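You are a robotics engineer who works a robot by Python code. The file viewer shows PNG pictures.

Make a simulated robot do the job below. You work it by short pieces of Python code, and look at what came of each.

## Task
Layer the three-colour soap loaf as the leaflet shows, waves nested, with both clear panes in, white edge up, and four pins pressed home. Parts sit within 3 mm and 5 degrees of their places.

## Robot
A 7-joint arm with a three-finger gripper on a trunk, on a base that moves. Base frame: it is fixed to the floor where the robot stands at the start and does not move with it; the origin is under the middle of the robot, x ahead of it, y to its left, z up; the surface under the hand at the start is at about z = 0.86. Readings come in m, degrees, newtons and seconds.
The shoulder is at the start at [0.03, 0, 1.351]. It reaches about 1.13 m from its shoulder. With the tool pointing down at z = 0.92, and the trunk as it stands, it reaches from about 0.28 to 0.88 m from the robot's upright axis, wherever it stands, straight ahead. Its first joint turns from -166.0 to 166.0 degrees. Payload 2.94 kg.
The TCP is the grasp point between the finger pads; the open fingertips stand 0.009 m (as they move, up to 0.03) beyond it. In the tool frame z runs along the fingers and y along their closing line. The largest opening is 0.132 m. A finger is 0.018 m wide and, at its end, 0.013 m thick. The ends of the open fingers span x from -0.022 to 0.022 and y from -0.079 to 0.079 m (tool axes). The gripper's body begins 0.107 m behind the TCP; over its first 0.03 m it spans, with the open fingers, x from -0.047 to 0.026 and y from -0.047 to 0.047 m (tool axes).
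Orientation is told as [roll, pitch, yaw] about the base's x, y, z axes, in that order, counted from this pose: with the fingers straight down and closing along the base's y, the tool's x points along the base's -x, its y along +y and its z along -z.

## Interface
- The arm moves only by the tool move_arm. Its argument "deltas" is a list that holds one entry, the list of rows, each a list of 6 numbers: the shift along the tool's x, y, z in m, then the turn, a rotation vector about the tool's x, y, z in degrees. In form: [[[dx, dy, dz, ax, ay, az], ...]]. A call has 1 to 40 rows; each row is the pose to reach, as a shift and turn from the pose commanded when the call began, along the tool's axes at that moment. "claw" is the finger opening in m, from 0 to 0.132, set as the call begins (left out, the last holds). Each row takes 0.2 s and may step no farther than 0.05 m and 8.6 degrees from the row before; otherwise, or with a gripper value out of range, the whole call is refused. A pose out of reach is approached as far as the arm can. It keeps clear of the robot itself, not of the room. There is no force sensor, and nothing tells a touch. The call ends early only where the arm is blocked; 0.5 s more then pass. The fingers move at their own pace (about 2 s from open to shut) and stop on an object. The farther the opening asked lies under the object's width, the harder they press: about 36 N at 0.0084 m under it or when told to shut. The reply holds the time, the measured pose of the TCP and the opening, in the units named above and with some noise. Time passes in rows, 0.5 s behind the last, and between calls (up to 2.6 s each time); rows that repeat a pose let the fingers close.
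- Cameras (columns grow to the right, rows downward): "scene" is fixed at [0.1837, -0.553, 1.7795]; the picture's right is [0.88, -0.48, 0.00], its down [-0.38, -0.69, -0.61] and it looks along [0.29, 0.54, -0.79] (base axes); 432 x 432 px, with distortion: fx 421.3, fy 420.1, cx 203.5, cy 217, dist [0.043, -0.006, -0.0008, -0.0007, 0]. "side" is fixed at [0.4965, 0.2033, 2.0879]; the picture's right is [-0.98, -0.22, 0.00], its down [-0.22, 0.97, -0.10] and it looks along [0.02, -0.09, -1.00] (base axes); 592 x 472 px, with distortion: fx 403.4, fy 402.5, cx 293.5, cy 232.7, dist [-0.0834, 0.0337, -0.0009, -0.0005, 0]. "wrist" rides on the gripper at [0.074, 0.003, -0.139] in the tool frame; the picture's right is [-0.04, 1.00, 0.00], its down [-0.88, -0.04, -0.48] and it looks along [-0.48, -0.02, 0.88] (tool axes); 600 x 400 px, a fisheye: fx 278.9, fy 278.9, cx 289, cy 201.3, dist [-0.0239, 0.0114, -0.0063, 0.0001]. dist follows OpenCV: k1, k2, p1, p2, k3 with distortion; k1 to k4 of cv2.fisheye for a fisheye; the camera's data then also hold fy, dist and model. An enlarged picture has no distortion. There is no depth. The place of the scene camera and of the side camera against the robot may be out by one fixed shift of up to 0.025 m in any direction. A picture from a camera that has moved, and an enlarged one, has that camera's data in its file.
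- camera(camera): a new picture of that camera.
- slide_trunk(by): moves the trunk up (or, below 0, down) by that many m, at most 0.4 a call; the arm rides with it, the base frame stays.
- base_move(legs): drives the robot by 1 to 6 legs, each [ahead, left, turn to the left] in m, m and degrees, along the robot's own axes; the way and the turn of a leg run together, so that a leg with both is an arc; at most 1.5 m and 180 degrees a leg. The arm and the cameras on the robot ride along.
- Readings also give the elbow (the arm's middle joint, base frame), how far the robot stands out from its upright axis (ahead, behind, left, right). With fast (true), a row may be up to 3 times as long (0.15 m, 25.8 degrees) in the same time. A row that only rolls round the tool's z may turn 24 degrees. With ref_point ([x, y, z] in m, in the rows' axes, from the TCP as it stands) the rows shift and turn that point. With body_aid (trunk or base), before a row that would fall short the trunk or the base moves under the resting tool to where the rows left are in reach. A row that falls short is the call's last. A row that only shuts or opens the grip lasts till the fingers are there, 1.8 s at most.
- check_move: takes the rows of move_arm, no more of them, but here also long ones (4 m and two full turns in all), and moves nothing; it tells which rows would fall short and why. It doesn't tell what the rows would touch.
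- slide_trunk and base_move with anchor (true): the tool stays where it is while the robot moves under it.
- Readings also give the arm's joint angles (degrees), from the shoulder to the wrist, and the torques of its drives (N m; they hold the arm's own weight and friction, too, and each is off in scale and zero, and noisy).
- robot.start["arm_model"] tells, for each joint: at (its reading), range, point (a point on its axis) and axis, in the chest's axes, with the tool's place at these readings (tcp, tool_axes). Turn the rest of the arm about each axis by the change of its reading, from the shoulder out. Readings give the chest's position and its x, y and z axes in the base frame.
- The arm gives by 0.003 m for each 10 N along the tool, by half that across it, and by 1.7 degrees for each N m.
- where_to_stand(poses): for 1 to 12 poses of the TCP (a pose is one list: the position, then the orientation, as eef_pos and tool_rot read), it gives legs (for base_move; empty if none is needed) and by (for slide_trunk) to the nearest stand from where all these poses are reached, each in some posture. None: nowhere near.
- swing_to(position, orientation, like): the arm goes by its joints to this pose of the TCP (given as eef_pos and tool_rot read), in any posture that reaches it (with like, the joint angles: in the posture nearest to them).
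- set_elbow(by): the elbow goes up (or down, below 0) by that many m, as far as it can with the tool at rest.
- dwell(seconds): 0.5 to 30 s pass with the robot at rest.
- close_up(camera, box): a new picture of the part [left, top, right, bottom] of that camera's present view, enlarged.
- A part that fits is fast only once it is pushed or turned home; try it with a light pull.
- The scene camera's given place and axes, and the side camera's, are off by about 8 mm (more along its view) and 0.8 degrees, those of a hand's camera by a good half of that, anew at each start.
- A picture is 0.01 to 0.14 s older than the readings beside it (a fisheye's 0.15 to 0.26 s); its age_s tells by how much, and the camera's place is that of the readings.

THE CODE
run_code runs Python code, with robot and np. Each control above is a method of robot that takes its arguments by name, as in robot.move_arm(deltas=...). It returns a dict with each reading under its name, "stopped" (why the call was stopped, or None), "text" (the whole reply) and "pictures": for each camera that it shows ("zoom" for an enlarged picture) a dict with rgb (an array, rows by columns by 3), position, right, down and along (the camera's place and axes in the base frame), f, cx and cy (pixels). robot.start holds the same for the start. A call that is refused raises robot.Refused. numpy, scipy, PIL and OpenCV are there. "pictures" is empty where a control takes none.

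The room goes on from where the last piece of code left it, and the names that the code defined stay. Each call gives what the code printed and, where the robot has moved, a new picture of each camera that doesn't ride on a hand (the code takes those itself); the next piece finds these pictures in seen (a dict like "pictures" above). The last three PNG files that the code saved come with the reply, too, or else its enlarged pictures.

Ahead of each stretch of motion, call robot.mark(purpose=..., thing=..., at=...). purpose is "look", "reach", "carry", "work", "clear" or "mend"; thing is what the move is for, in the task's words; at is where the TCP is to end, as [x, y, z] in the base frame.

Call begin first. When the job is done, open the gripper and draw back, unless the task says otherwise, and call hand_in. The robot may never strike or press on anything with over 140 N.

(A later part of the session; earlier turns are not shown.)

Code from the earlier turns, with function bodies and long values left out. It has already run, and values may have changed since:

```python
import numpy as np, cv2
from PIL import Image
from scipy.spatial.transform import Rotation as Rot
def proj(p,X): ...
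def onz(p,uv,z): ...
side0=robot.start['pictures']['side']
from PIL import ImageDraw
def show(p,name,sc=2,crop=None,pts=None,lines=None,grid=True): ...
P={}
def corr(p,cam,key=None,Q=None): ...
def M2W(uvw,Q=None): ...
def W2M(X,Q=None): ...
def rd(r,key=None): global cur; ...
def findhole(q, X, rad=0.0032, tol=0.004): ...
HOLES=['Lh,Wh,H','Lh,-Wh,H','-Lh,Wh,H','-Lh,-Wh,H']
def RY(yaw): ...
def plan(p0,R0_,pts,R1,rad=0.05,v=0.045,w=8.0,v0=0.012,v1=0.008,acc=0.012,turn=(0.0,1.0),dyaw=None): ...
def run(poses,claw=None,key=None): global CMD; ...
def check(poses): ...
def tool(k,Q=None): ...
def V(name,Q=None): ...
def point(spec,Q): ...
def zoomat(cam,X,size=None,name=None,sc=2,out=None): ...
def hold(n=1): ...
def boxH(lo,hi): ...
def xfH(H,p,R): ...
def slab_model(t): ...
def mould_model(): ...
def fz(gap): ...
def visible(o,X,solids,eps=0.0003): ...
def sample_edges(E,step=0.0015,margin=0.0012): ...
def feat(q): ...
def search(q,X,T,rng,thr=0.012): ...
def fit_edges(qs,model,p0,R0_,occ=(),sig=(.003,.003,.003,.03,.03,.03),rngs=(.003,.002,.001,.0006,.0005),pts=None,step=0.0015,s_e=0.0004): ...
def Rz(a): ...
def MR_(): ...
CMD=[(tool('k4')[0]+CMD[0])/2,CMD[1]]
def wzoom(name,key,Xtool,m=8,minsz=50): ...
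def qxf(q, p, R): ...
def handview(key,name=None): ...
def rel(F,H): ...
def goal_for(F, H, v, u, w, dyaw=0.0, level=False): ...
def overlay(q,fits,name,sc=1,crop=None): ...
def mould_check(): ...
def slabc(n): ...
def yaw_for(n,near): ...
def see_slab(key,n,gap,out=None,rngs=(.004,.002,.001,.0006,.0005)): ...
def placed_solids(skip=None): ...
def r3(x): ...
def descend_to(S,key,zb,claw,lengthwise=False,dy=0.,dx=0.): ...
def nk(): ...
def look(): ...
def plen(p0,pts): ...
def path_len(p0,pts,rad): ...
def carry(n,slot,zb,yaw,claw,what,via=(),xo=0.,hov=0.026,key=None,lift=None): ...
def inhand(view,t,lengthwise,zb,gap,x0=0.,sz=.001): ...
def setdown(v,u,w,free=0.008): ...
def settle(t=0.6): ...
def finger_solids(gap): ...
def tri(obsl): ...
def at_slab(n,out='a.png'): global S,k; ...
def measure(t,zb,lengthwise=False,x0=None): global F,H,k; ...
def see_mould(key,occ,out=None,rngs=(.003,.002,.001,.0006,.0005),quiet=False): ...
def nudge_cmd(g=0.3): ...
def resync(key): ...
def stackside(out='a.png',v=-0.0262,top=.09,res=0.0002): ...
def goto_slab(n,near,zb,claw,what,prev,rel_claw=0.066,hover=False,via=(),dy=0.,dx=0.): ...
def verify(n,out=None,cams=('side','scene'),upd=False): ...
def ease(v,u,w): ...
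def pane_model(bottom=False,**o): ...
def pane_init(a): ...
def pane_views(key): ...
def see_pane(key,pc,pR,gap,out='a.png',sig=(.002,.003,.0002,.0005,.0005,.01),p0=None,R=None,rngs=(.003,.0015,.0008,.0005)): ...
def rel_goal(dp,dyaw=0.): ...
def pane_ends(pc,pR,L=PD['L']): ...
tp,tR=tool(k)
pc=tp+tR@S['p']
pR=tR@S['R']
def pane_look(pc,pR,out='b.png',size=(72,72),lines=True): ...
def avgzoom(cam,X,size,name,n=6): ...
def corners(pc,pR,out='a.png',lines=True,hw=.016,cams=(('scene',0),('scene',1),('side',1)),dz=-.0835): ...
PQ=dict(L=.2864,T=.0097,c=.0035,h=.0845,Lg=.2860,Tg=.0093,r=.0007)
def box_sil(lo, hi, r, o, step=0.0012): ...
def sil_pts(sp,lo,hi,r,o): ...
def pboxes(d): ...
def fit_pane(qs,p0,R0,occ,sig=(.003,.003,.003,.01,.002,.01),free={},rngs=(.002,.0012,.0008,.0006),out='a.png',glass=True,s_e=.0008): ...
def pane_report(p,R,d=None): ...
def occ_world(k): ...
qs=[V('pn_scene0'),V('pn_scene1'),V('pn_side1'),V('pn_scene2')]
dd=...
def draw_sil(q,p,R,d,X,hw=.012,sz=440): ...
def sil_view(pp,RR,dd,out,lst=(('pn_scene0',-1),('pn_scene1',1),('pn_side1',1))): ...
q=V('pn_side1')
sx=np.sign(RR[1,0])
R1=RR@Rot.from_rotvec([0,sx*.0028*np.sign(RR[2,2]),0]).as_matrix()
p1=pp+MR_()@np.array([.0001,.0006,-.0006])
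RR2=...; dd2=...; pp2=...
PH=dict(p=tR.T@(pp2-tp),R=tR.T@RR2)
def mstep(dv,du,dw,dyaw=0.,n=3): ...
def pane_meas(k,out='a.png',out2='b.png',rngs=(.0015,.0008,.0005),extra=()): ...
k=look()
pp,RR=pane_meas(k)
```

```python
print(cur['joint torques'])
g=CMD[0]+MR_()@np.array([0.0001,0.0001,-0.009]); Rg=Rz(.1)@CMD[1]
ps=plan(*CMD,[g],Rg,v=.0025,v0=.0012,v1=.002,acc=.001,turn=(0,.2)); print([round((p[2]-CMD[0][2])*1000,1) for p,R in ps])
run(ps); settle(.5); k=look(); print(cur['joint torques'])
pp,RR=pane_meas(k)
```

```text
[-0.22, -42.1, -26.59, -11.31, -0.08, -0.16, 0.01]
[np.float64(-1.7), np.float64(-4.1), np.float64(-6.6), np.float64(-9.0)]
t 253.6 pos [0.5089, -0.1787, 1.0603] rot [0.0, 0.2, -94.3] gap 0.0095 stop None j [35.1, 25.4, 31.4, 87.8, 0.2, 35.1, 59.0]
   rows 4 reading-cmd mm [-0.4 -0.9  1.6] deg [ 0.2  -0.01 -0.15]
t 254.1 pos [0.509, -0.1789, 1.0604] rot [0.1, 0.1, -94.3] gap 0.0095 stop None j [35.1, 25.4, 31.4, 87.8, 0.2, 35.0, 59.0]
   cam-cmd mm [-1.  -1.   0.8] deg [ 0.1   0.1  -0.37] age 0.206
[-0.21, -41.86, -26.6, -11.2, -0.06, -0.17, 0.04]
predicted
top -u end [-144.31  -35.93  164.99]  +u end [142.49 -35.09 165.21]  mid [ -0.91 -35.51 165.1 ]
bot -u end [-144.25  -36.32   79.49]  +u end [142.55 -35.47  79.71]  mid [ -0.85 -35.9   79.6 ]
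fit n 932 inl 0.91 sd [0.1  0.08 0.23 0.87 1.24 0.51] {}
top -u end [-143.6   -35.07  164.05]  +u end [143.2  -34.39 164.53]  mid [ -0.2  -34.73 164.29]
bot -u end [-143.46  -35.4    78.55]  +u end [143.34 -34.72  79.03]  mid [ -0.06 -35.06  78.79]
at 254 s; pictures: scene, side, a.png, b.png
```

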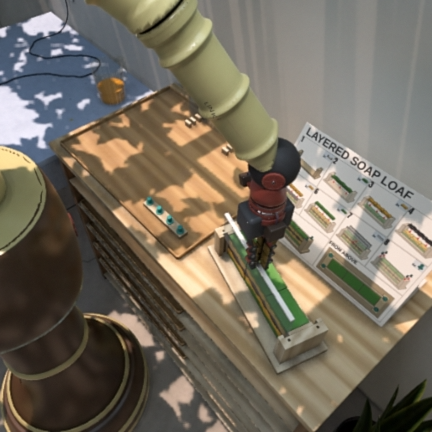

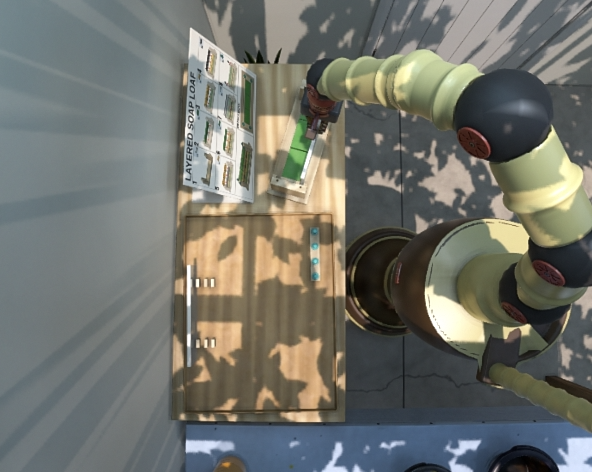

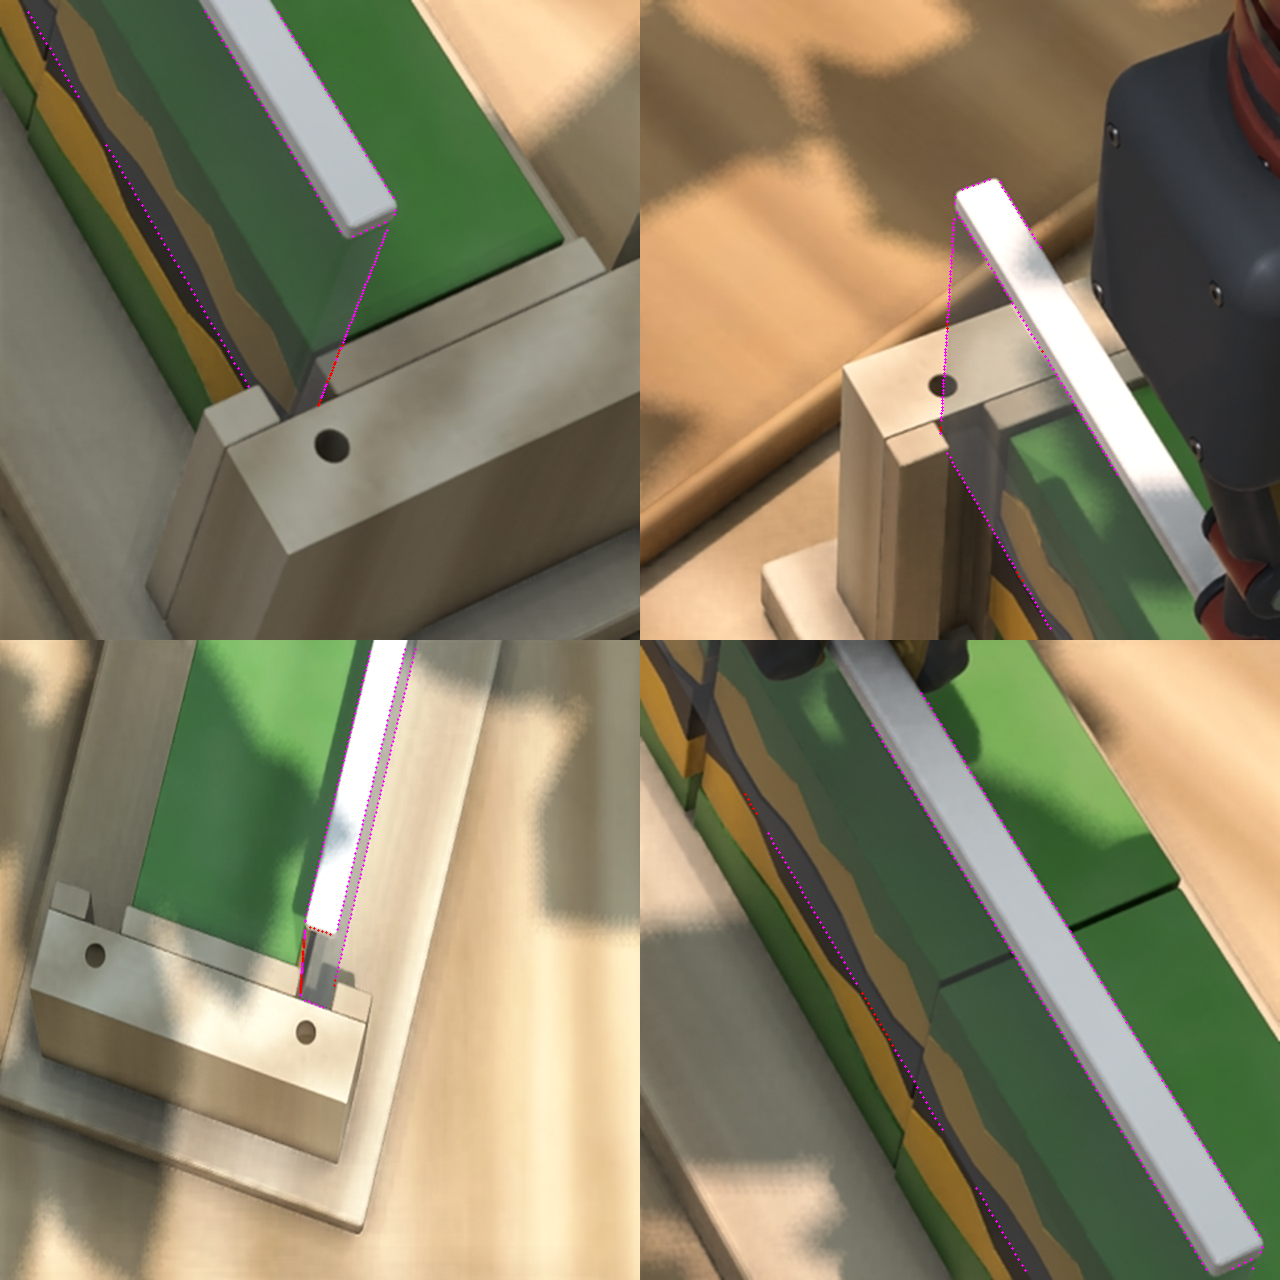

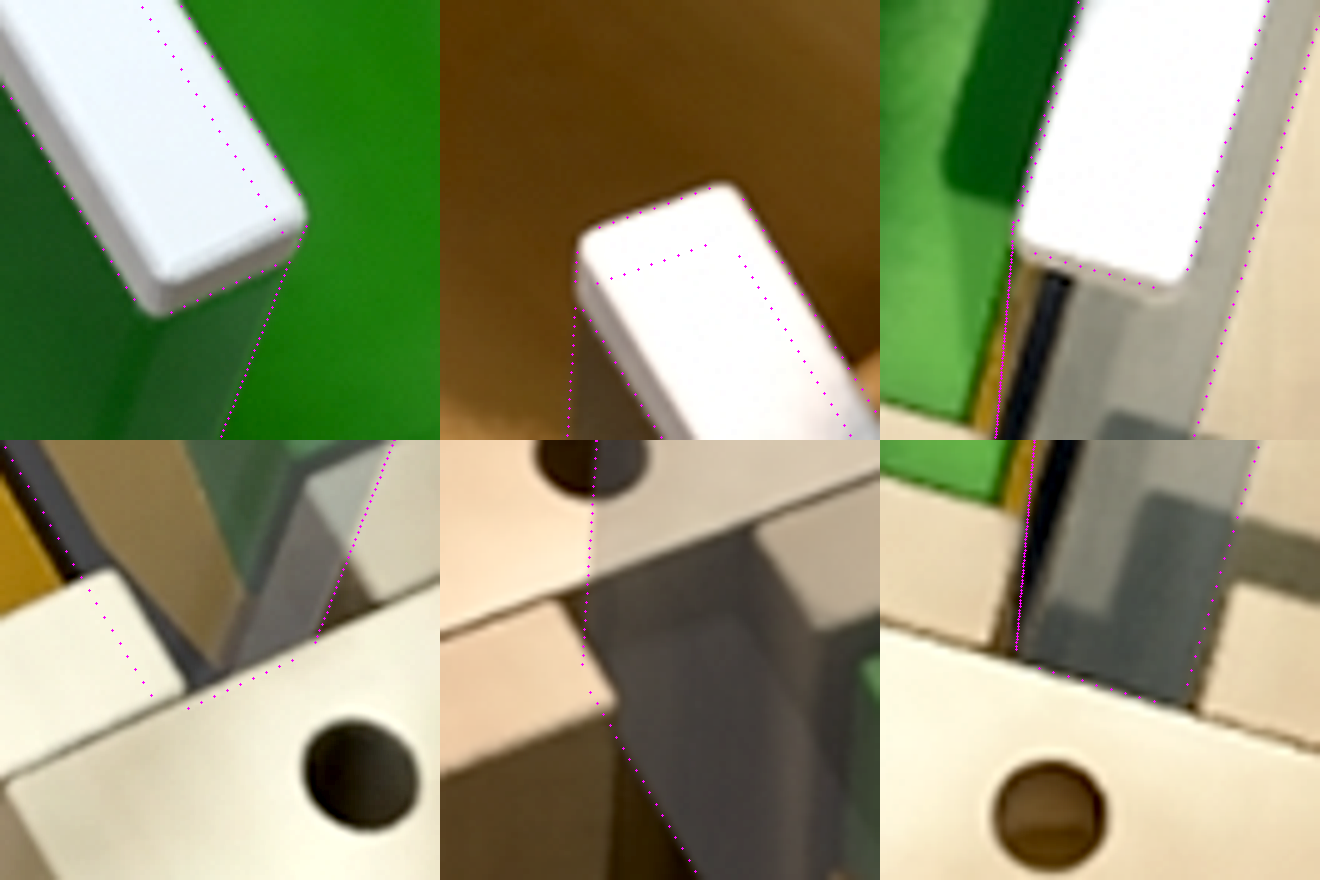

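```python
tp,tR=tool(k); PH=dict(p=tR.T@(pp-tp),R=tR.T@RR)
g=CMD[0]+MR_()@np.array([0.0001,0.0,-0.0712]); Rg=CMD[1].copy()
ps=plan(*CMD,[g],Rg,v=.008,v0=.002,v1=.0012,acc=.0015); print([round((p[2]-CMD[0][2])*1000,1) for p,R in ps])
run(ps); settle(.5); k=look(); print(cur['joint torques'])
pp,RR=pane_meas(k)
```

```text
[np.float64(-2.6), np.float64(-6.5), np.float64(-11.8), np.float64(-18.4), np.float64(-25.9), np.float64(-33.5), np.float64(-41.1), np.float64(-48.7), np.float64(-55.9), np.float64(-61.7), np.float64(-66.2), np.float64(-69.4), np.float64(-71.2)]
t 257.1 pos [0.5082, -0.1792, 0.9871] rot [0.1, 0.1, -94.3] gap 0.0095 stop None j [35.1, 31.8, 33.9, 84.8, 0.3, 29.2, 58.9]
   rows 13 reading-cmd mm [-1.2 -1.4 -0.4] deg [ 0.09 -0.11 -0.15]
t 257.6 pos [0.5079, -0.1792, 0.9871] rot [0.1, 0.1, -94.3] gap 0.0095 stop None j [35.1, 31.8, 33.9, 84.8, 0.3, 29.2, 58.9]
   cam-cmd mm [-0.4 -0.4  1.4] deg [ 0.06  0.08 -0.27] age 0.227
[-0.32, -43.1, -26.17, -10.39, -0.07, -0.07, 0.04]
predicted
top -u end [-143.53  -35.25   91.98]  +u end [143.27 -34.8   92.38]  mid [ -0.13 -35.02  92.18]
bot -u end [-143.41  -35.56    6.48]  +u end [143.39 -35.1    6.88]  mid [ -0.01 -35.33   6.68]
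fit n 743 inl 0.99 sd [0.12 0.09 0.28 0.89 1.72 0.67] {}
top -u end [-143.15  -35.04   91.91]  +u end [143.65 -34.48  92.41]  mid [  0.25 -34.76  92.16]
bot -u end [-143.    -35.38    6.42]  +u end [143.8  -34.81   6.91]  mid [  0.4  -35.09   6.66]
at 258 s; pictures: scene, side, a.png, b.png
```

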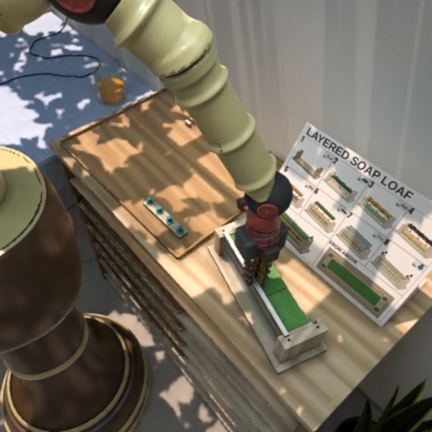

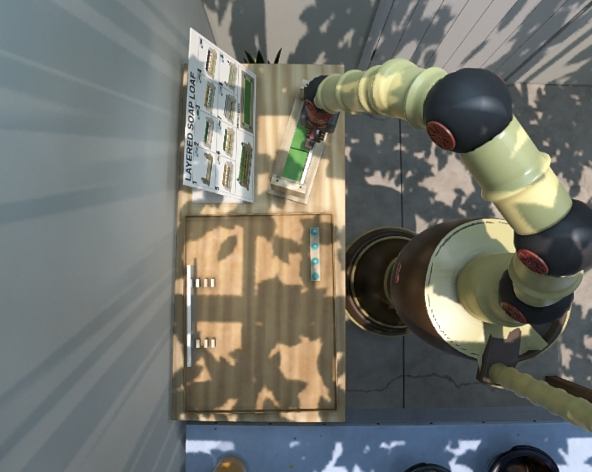

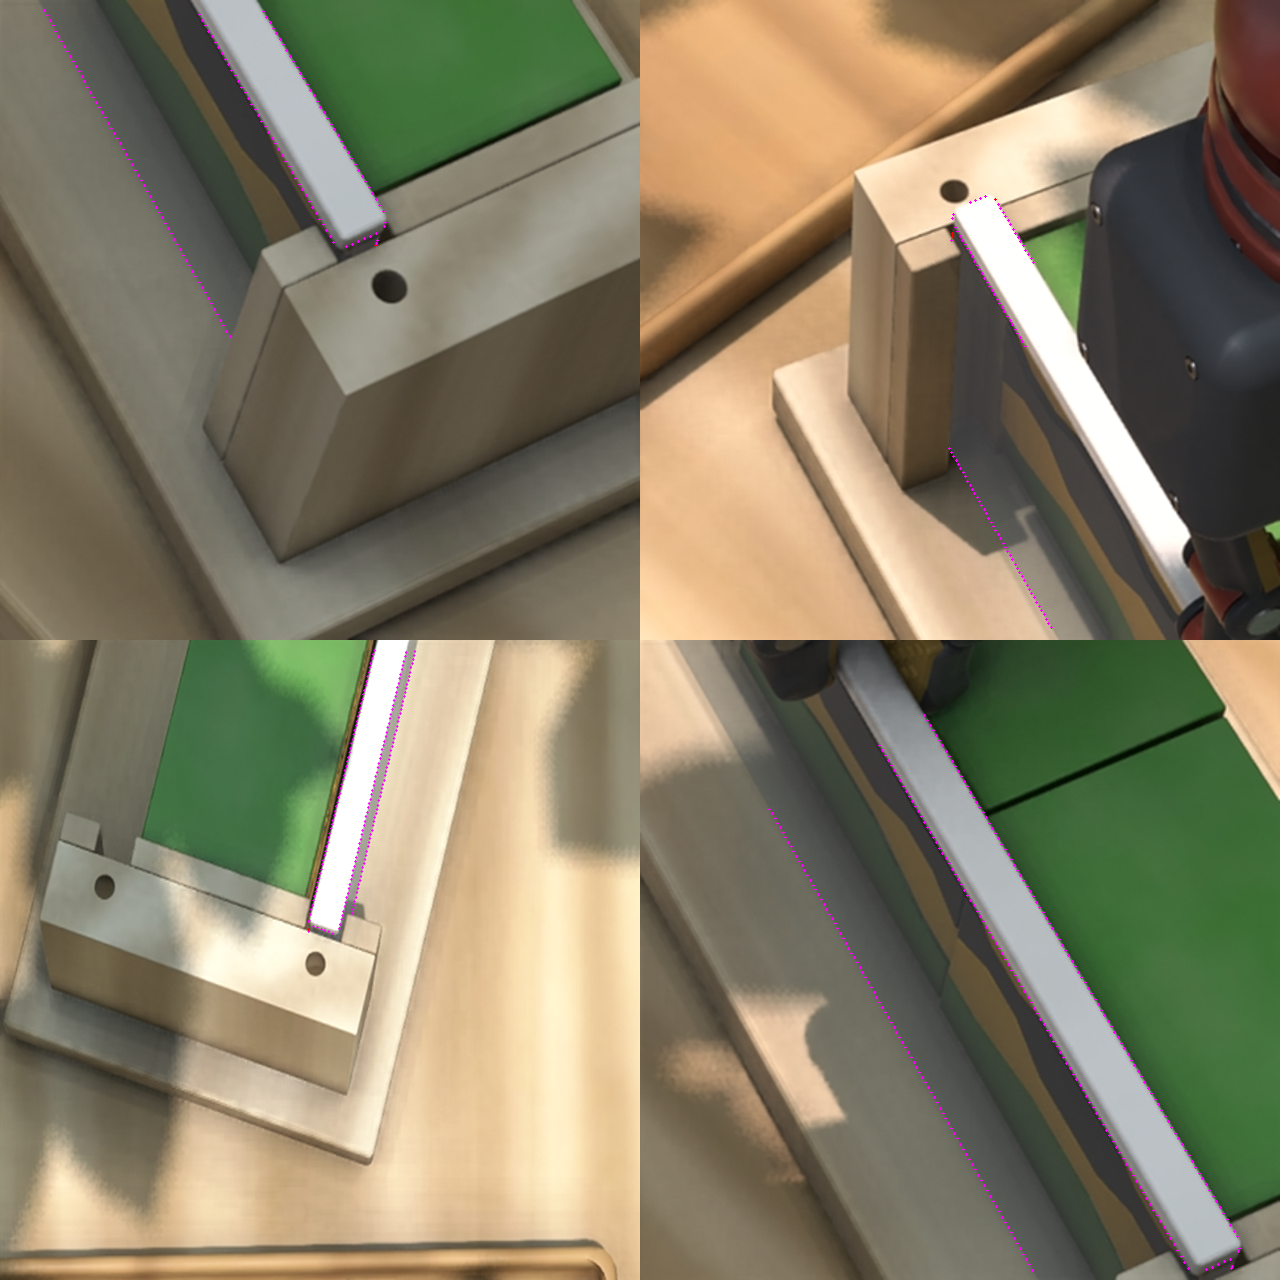

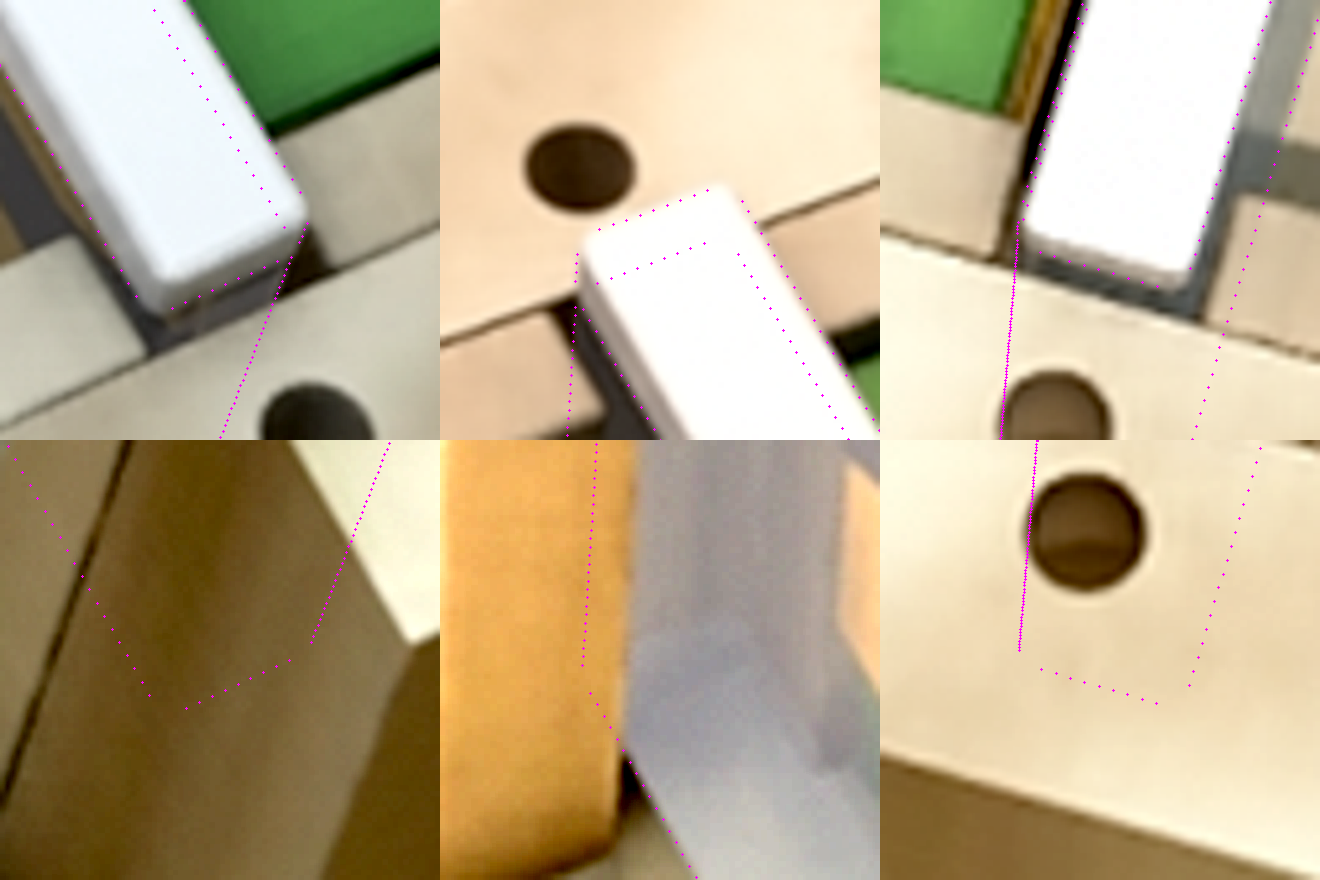

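```python
robot.mark(purpose='clear',thing='clear pane',at=[float(x) for x in CMD[0]+[0,0,.05]])
run(hold(1),claw=0.0145); settle(.5); k=look()
def pane_seated(v,out='a.png',out2='b.png',k=None,views=None):
    p=M2W([0,v,PQ['h']])[0]; R=MR_()@Rz(90); qs=[]
    for nm,cam,x,z in views or (('pn_scene0','scene',-.143,-.02),('pn_scene1','scene',.143,-.02),('pn_side1','side',.143,-.02),('pn_scene2','scene',-.06,-.04)):
        qs.append(avgzoom(cam,p+R@np.array([x,0,z]),(56,56),nm,4))
    p,R,d=fit_pane(qs,p,R,occ_world(k),rngs=(.0015,.0008,.0005),out=out,sig=(.002,.002,.002,.005,.002,.005)); pane_report(p,R,d)
    if out2: sil_view(p,R,d,out2)
    return p,R
pN,RN=pane_seated(-.0348,k=k); mould_check()
```

```text
t 258.3 pos [0.5096, -0.1798, 0.9888] rot [-0.1, 0.1, -94.0] gap 0.0142 stop None j [35.1, 32.0, 33.7, 84.5, 0.3, 29.5, 58.6]
   rows 1 reading-cmd mm [ 0.2 -2.   1.3] deg [0.11 0.09 0.15]
t 258.8 pos [0.5096, -0.1797, 0.9887] rot [-0.1, 0.1, -94.0] gap 0.0142 stop None j [35.1, 31.9, 33.8, 84.6, 0.2, 29.5, 58.6]
   cam-cmd mm [-0.1 -2.3  2.6] deg [-0.    0.06 -0.03] age 0.216
fit n 787 inl 0.99 sd [0.15 0.1  0.32 0.95 1.71 0.74] {}
top -u end [-143.05  -34.56   85.06]  +u end [143.75 -35.08  85.03]  mid [  0.35 -34.82  85.05]
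bot -u end [-143.06  -34.63   -0.44]  +u end [143.74 -35.15  -0.47]  mid [  0.34 -34.89  -0.45]
mould check [('-Lh,Wh,H', [0.04, -0.0], 1.16), ('-Lh,-Wh,H', [0.06, -0.01], 1.31), ('Lh,Wh,H', [-1.2, 0.29], 0.14), ('Lh,-Wh,H', [-0.06, 0.12], 1.29)]
at 259 s; pictures: scene, side, a.png, b.png
```

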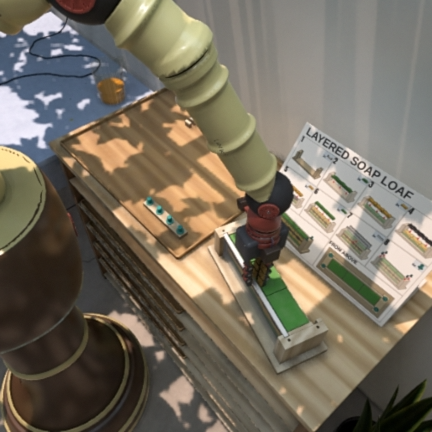

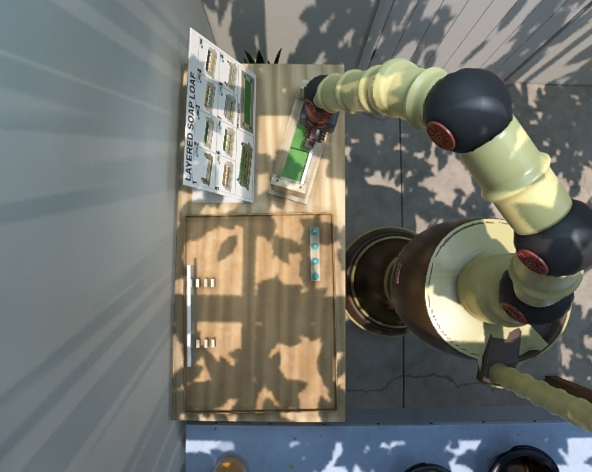

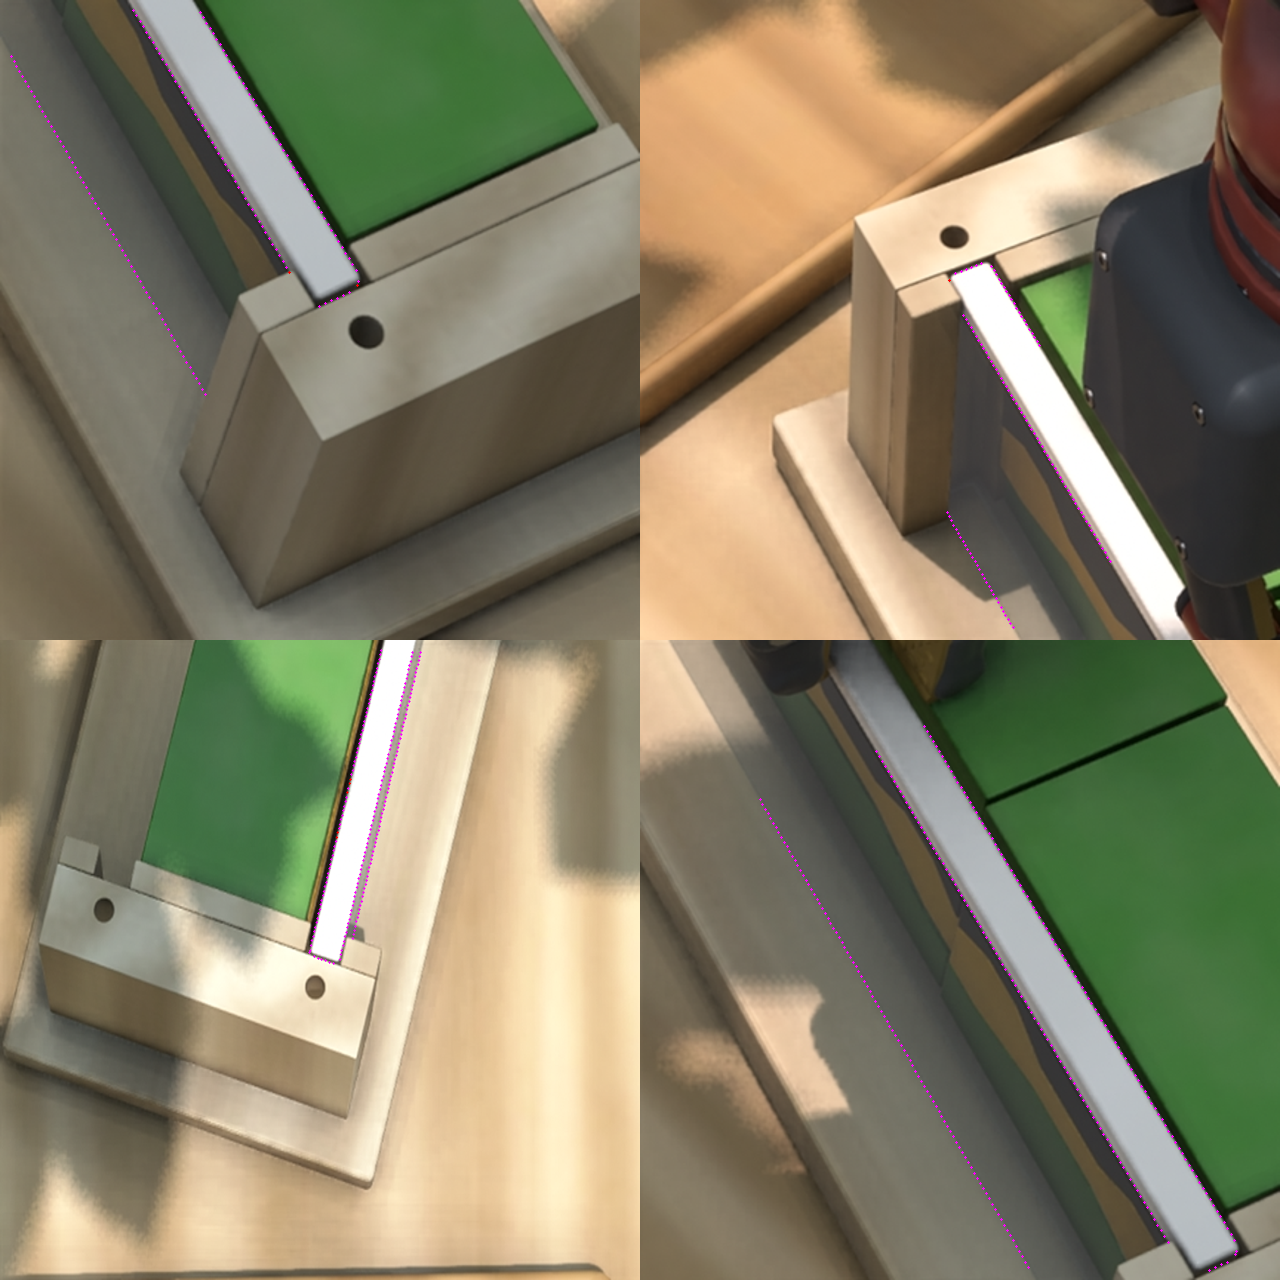

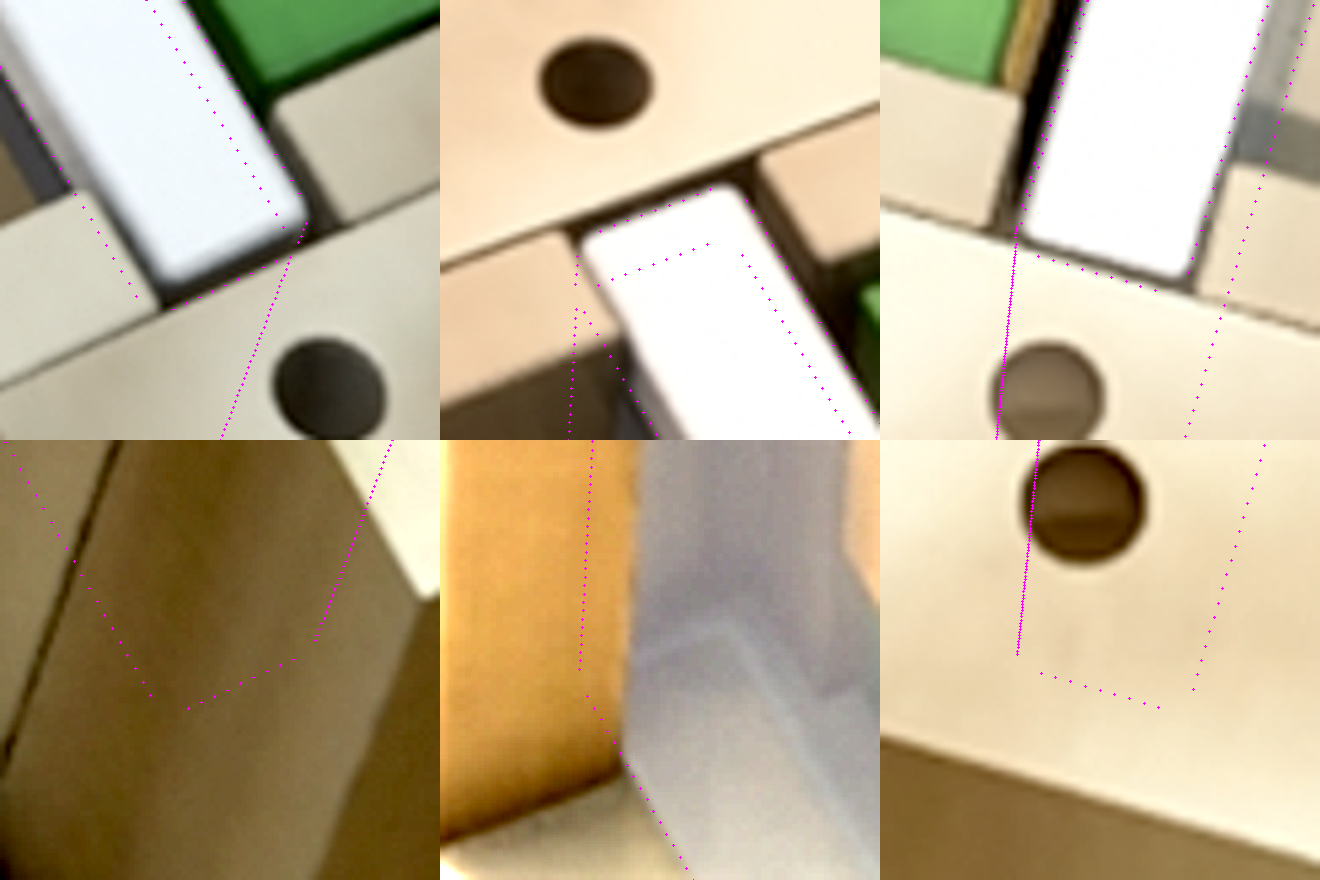

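```python
PQ['h']=.0852
pc,pR=pane_init('F'); pc=pc+[0,0,.001]; print(pc)
qs=[]
for nm,cam,x,z in (('pf0','scene',-.12,-.02),('pf1','scene',.12,-.02),('pf2','side',-.1,-.02),('pf3','side',.1,-.02)):
    qs.append(avgzoom(cam,pc+pR@np.array([x,0,z]),(56,56),nm,4))
pF,RF,dF=fit_pane(qs,pc,pR,[],rngs=(.002,.0012,.0008),sig=(.003,.003,.003,.02,.002,.01),free=dict(L=.001,h=.001))
print(np.round(pF,4),Rot.from_matrix(RF).as_euler('xyz',degrees=True))
```

```text
[0.7529 0.3974 0.9482]
fit n 820 inl 0.90 sd [0.1  0.12 0.41 2.02 1.44 0.51 0.27 0.58] {'L': np.float64(286.81), 'h': np.float64(85.22)}
[0.7535 0.3975 0.9482] [ -0.0755   0.0805 103.029 ]
at 259 s; pictures: a.png
```

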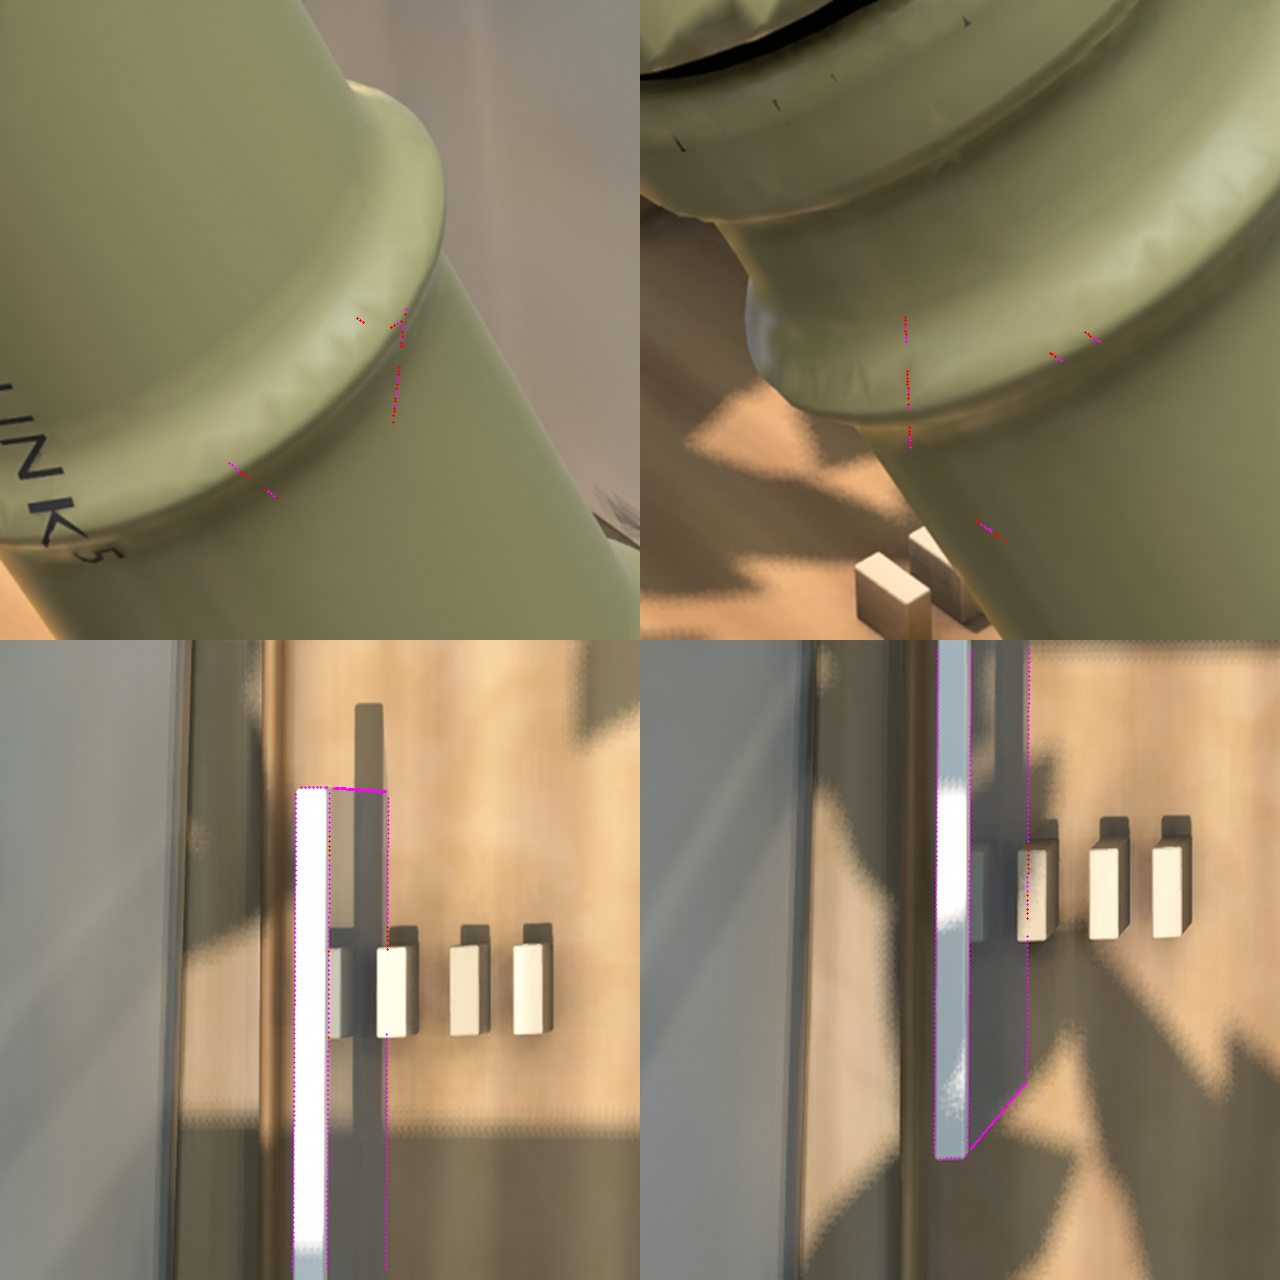

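```python
sd=corr(side0,'side'); nF=RF[:,1]*np.sign(RF[0,1])
for uv,z in (((186,450),0.),((203.5,2),0.),((172,418),.86)):
    X=onz(sd,np.array(uv,float),z); X=np.ravel(X); print(uv,np.round(X,3),'behind pane',round(float((X-pF)@nF),3))
pF[2]=0.9488; yawF=103.03-180; Rg=RY(yawF)
g=pF+[0,0,0.0293+0.007]; p0=CMD[0].copy()
pts=[np.array([p0[0],p0[1],1.04]),np.array([0.60,0.12,1.05]),np.array([g[0],g[1],1.04]),g]
ps=plan(*CMD,pts,Rg,rad=.05,v=.045,v0=.006,v1=.003,acc=.009,turn=(.12,.8))
print(len(ps)); 
for p,R in ps: print(np.round(p,3), end=' ')
check(ps)
```

```text
(186, 450) [0.828 1.218 0.   ] behind pane 0.256
(203.5, 2) [ 1.301 -1.17   0.   ] behind pane 0.179
(172, 418) [0.754 0.723 0.86 ] behind pane 0.074
20
[ 0.51  -0.177  0.998] [ 0.511 -0.173  1.016] [ 0.516 -0.156  1.036] [ 0.526 -0.122  1.042] [ 0.539 -0.081  1.043] [ 0.552 -0.038  1.045] [0.565 0.004 1.046] [0.577 0.046 1.048] [0.591 0.088 1.049] [0.607 0.129 1.049] [0.627 0.168 1.048] [0.648 0.207 1.047] [0.669 0.245 1.045] [0.691 0.284 1.044] [0.712 0.323 1.043] [0.732 0.359 1.041] [0.747 0.385 1.029] [0.752 0.396 1.008] [0.753 0.397 0.992] [0.753 0.398 0.985] every row is in reach
at 259 s; pictures: scene, side
```

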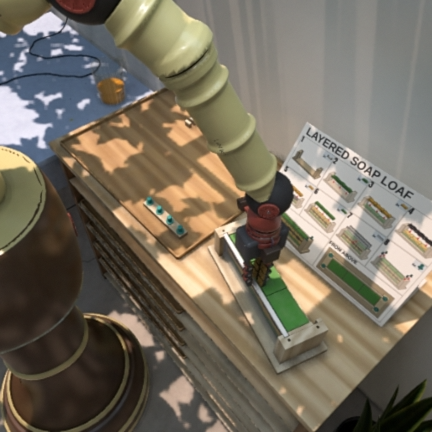

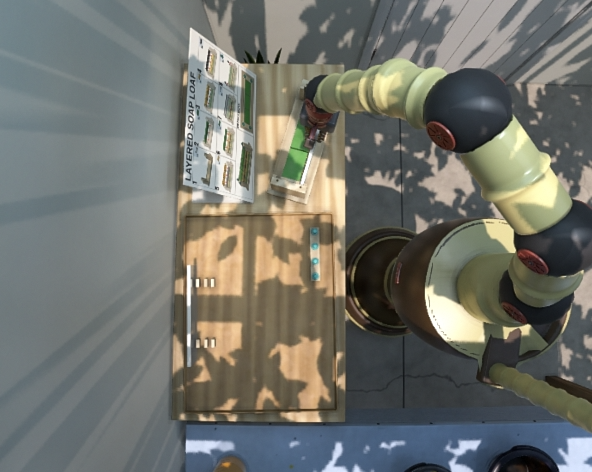

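```python
robot.mark(purpose='reach',thing='clear pane',at=[float(x) for x in pF+[0,0,.0205]])
run(ps,claw=0.024); settle(.5); k=look(); print(cur['joint torques'])
tp,tR=tool(k); S=see_pane(k,pF,RF,cur['finger_gap'],'a.png')
qs=[]
for nm,cam,x,z in (('pf0','scene',-.12,-.02),('pf1','scene',.12,-.02),('pf2','side',-.1,-.02),('pf3','side',.1,-.02)):
    qs.append(avgzoom(cam,pF+RF@np.array([x,0,z]),(56,56),nm,4))
pF2,RF2,dF=fit_pane(qs,pF,RF,occ_world(k),rngs=(.002,.0012,.0008),sig=(.003,.003,.003,.02,.002,.01),out='b.png')
print(np.round(pF2,4),Rot.from_matrix(RF2).as_euler('xyz',degrees=True), np.round(tR.T@(pF2-tp)*1000,2))
```

```text
t 264.0 pos [0.7538, 0.3979, 0.9855] rot [0.0, -0.1, -77.1] gap 0.024 stop None j [-18.5, 55.6, 20.0, 54.7, -0.1, 49.2, 95.5]
   rows 20 reading-cmd mm [0.3 0.4 0.4] deg [-0.1  -0.02 -0.13]
t 264.5 pos [0.7544, 0.3976, 0.9865] rot [0.0, -0.1, -77.1] gap 0.024 stop None j [-18.4, 55.6, 20.0, 54.7, -0.1, 49.3, 95.4]
   cam-cmd mm [0.8 0.2 2.6] deg [-0.06  0.05 -0.18] age 0.197
[-0.35, -52.96, -28.97, -12.91, -0.07, -0.2, 0.05]
pane in tool [ 0.67 -1.36 38.21] d [0.58 0.5  0.01] yaw -0.25 pitch 0.01 n 600 inl 0.84
fit n 1147 inl 0.78 sd [0.1  0.08 0.11 1.02 0.81 0.53] {}
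[0.7536 0.3978 0.9474] [  0.0367   0.0995 103.0128] [ 0.31 -0.69 39.6 ]
at 265 s; pictures: scene, side, a.png, b.png
```

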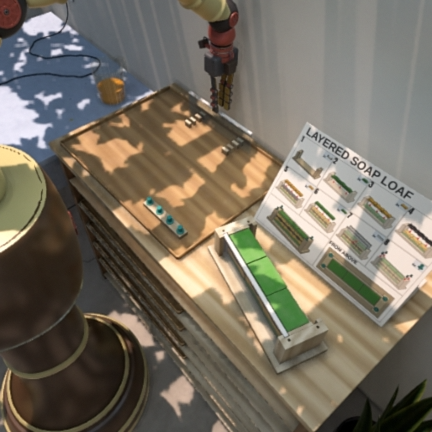

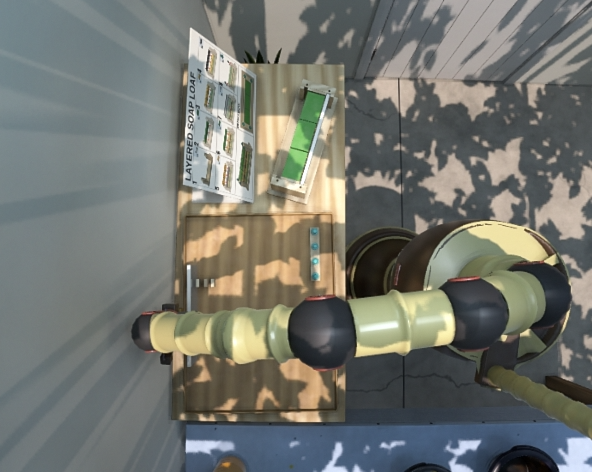

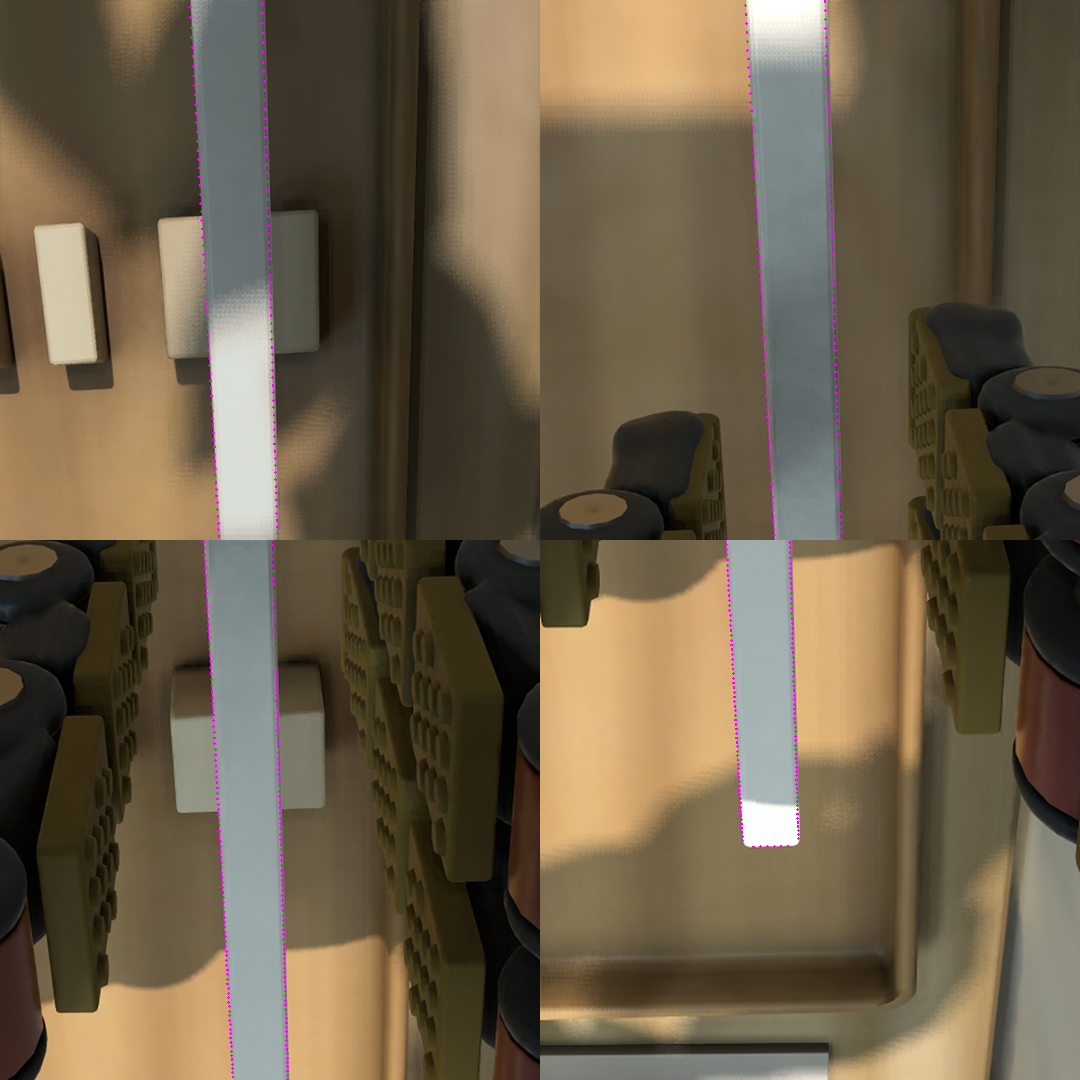

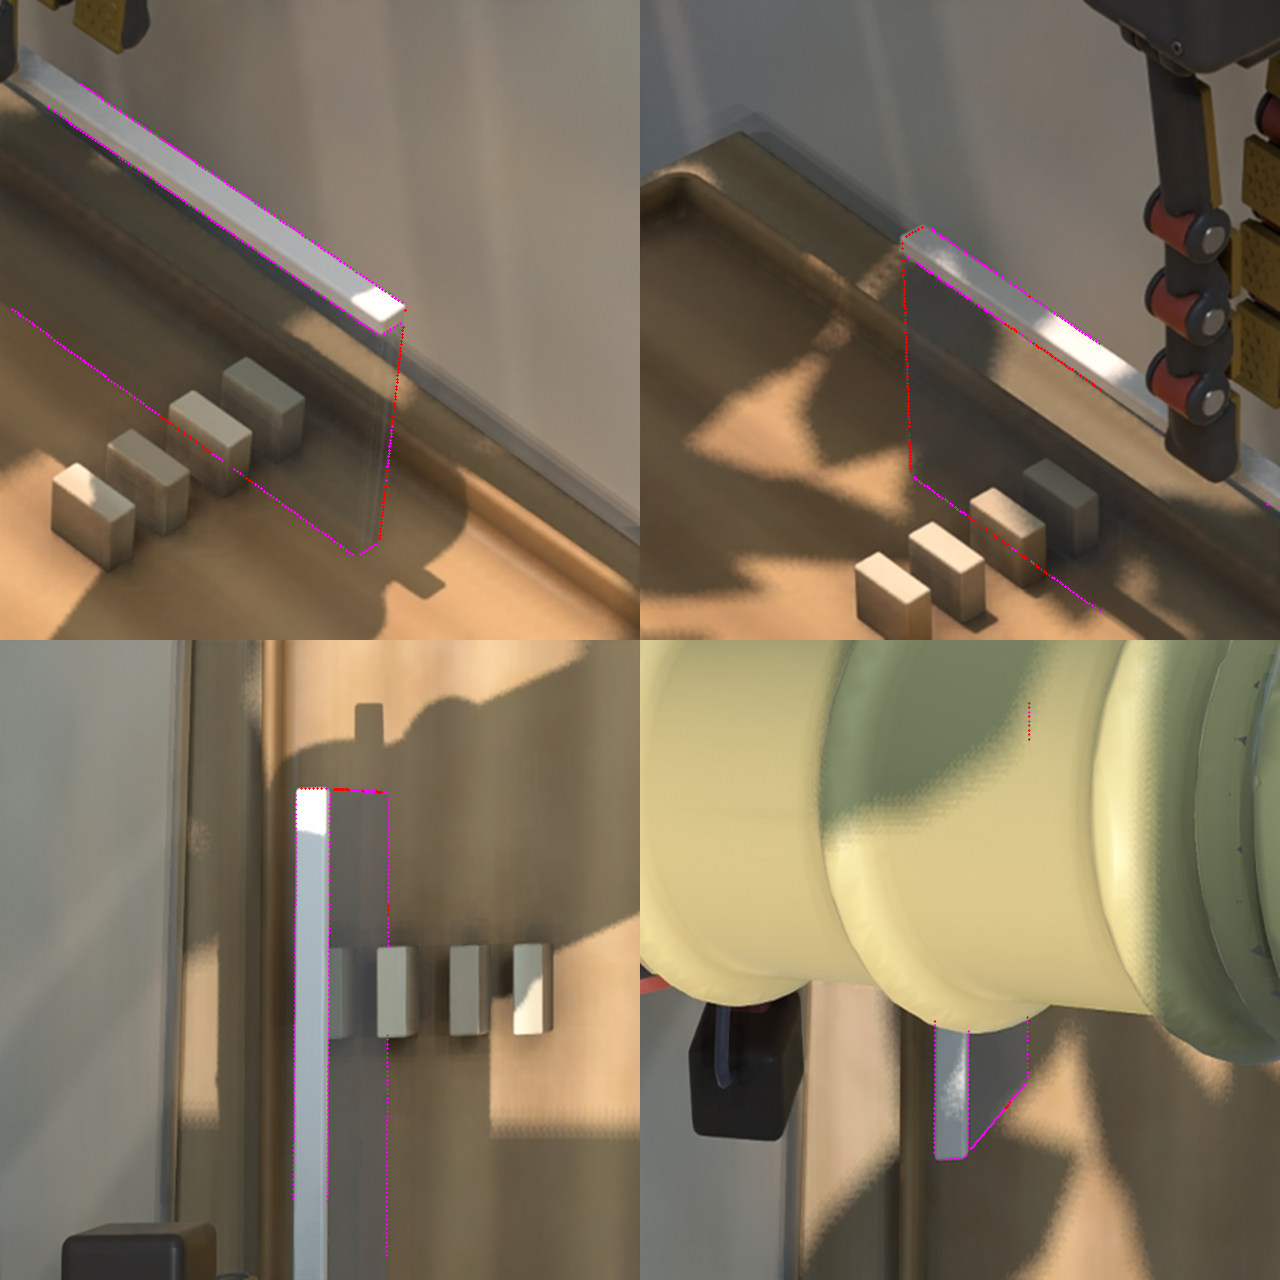

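```python
g,Rg=rel_goal([0.0004,-0.0012,0.0185],-0.3)
ps=plan(*CMD,[CMD[0]+(g-CMD[0])*[.8,.8,.4],g],Rg,rad=.004,v=.007,v0=.003,v1=.0015,acc=.002,turn=(0,.5))
run(ps); settle(.5); k=look()
tp,tR=tool(k); S=see_pane(k,pF,RF,cur['finger_gap'],'a.png'); print(np.round(tR.T@(pF2-tp)*1000,2))
```

```text
t 265.8 pos [0.7527, 0.3969, 0.9662] rot [0.0, -0.1, -76.6] gap 0.024 stop None j [-18.4, 57.2, 20.3, 53.9, -0.1, 48.2, 95.0]
   rows 5 reading-cmd mm [ 0.5 -0.7 -0.4] deg [-0.1  -0.02  0.07]
t 266.3 pos [0.7528, 0.3969, 0.9667] rot [0.1, -0.1, -76.6] gap 0.024 stop None j [-18.4, 57.2, 20.3, 54.0, -0.1, 48.2, 95.0]
   cam-cmd mm [ 1.4 -0.7  0.7] deg [-0.09  0.12 -0.  ] age 0.214
pane in tool [ 0.76  0.06 18.15] d [0.24 0.38 0.01] yaw 0.25 pitch -0.00 n 579 inl 0.93
[ 0.74  0.61 19.55]
at 266 s; pictures: scene, side, a.png
```

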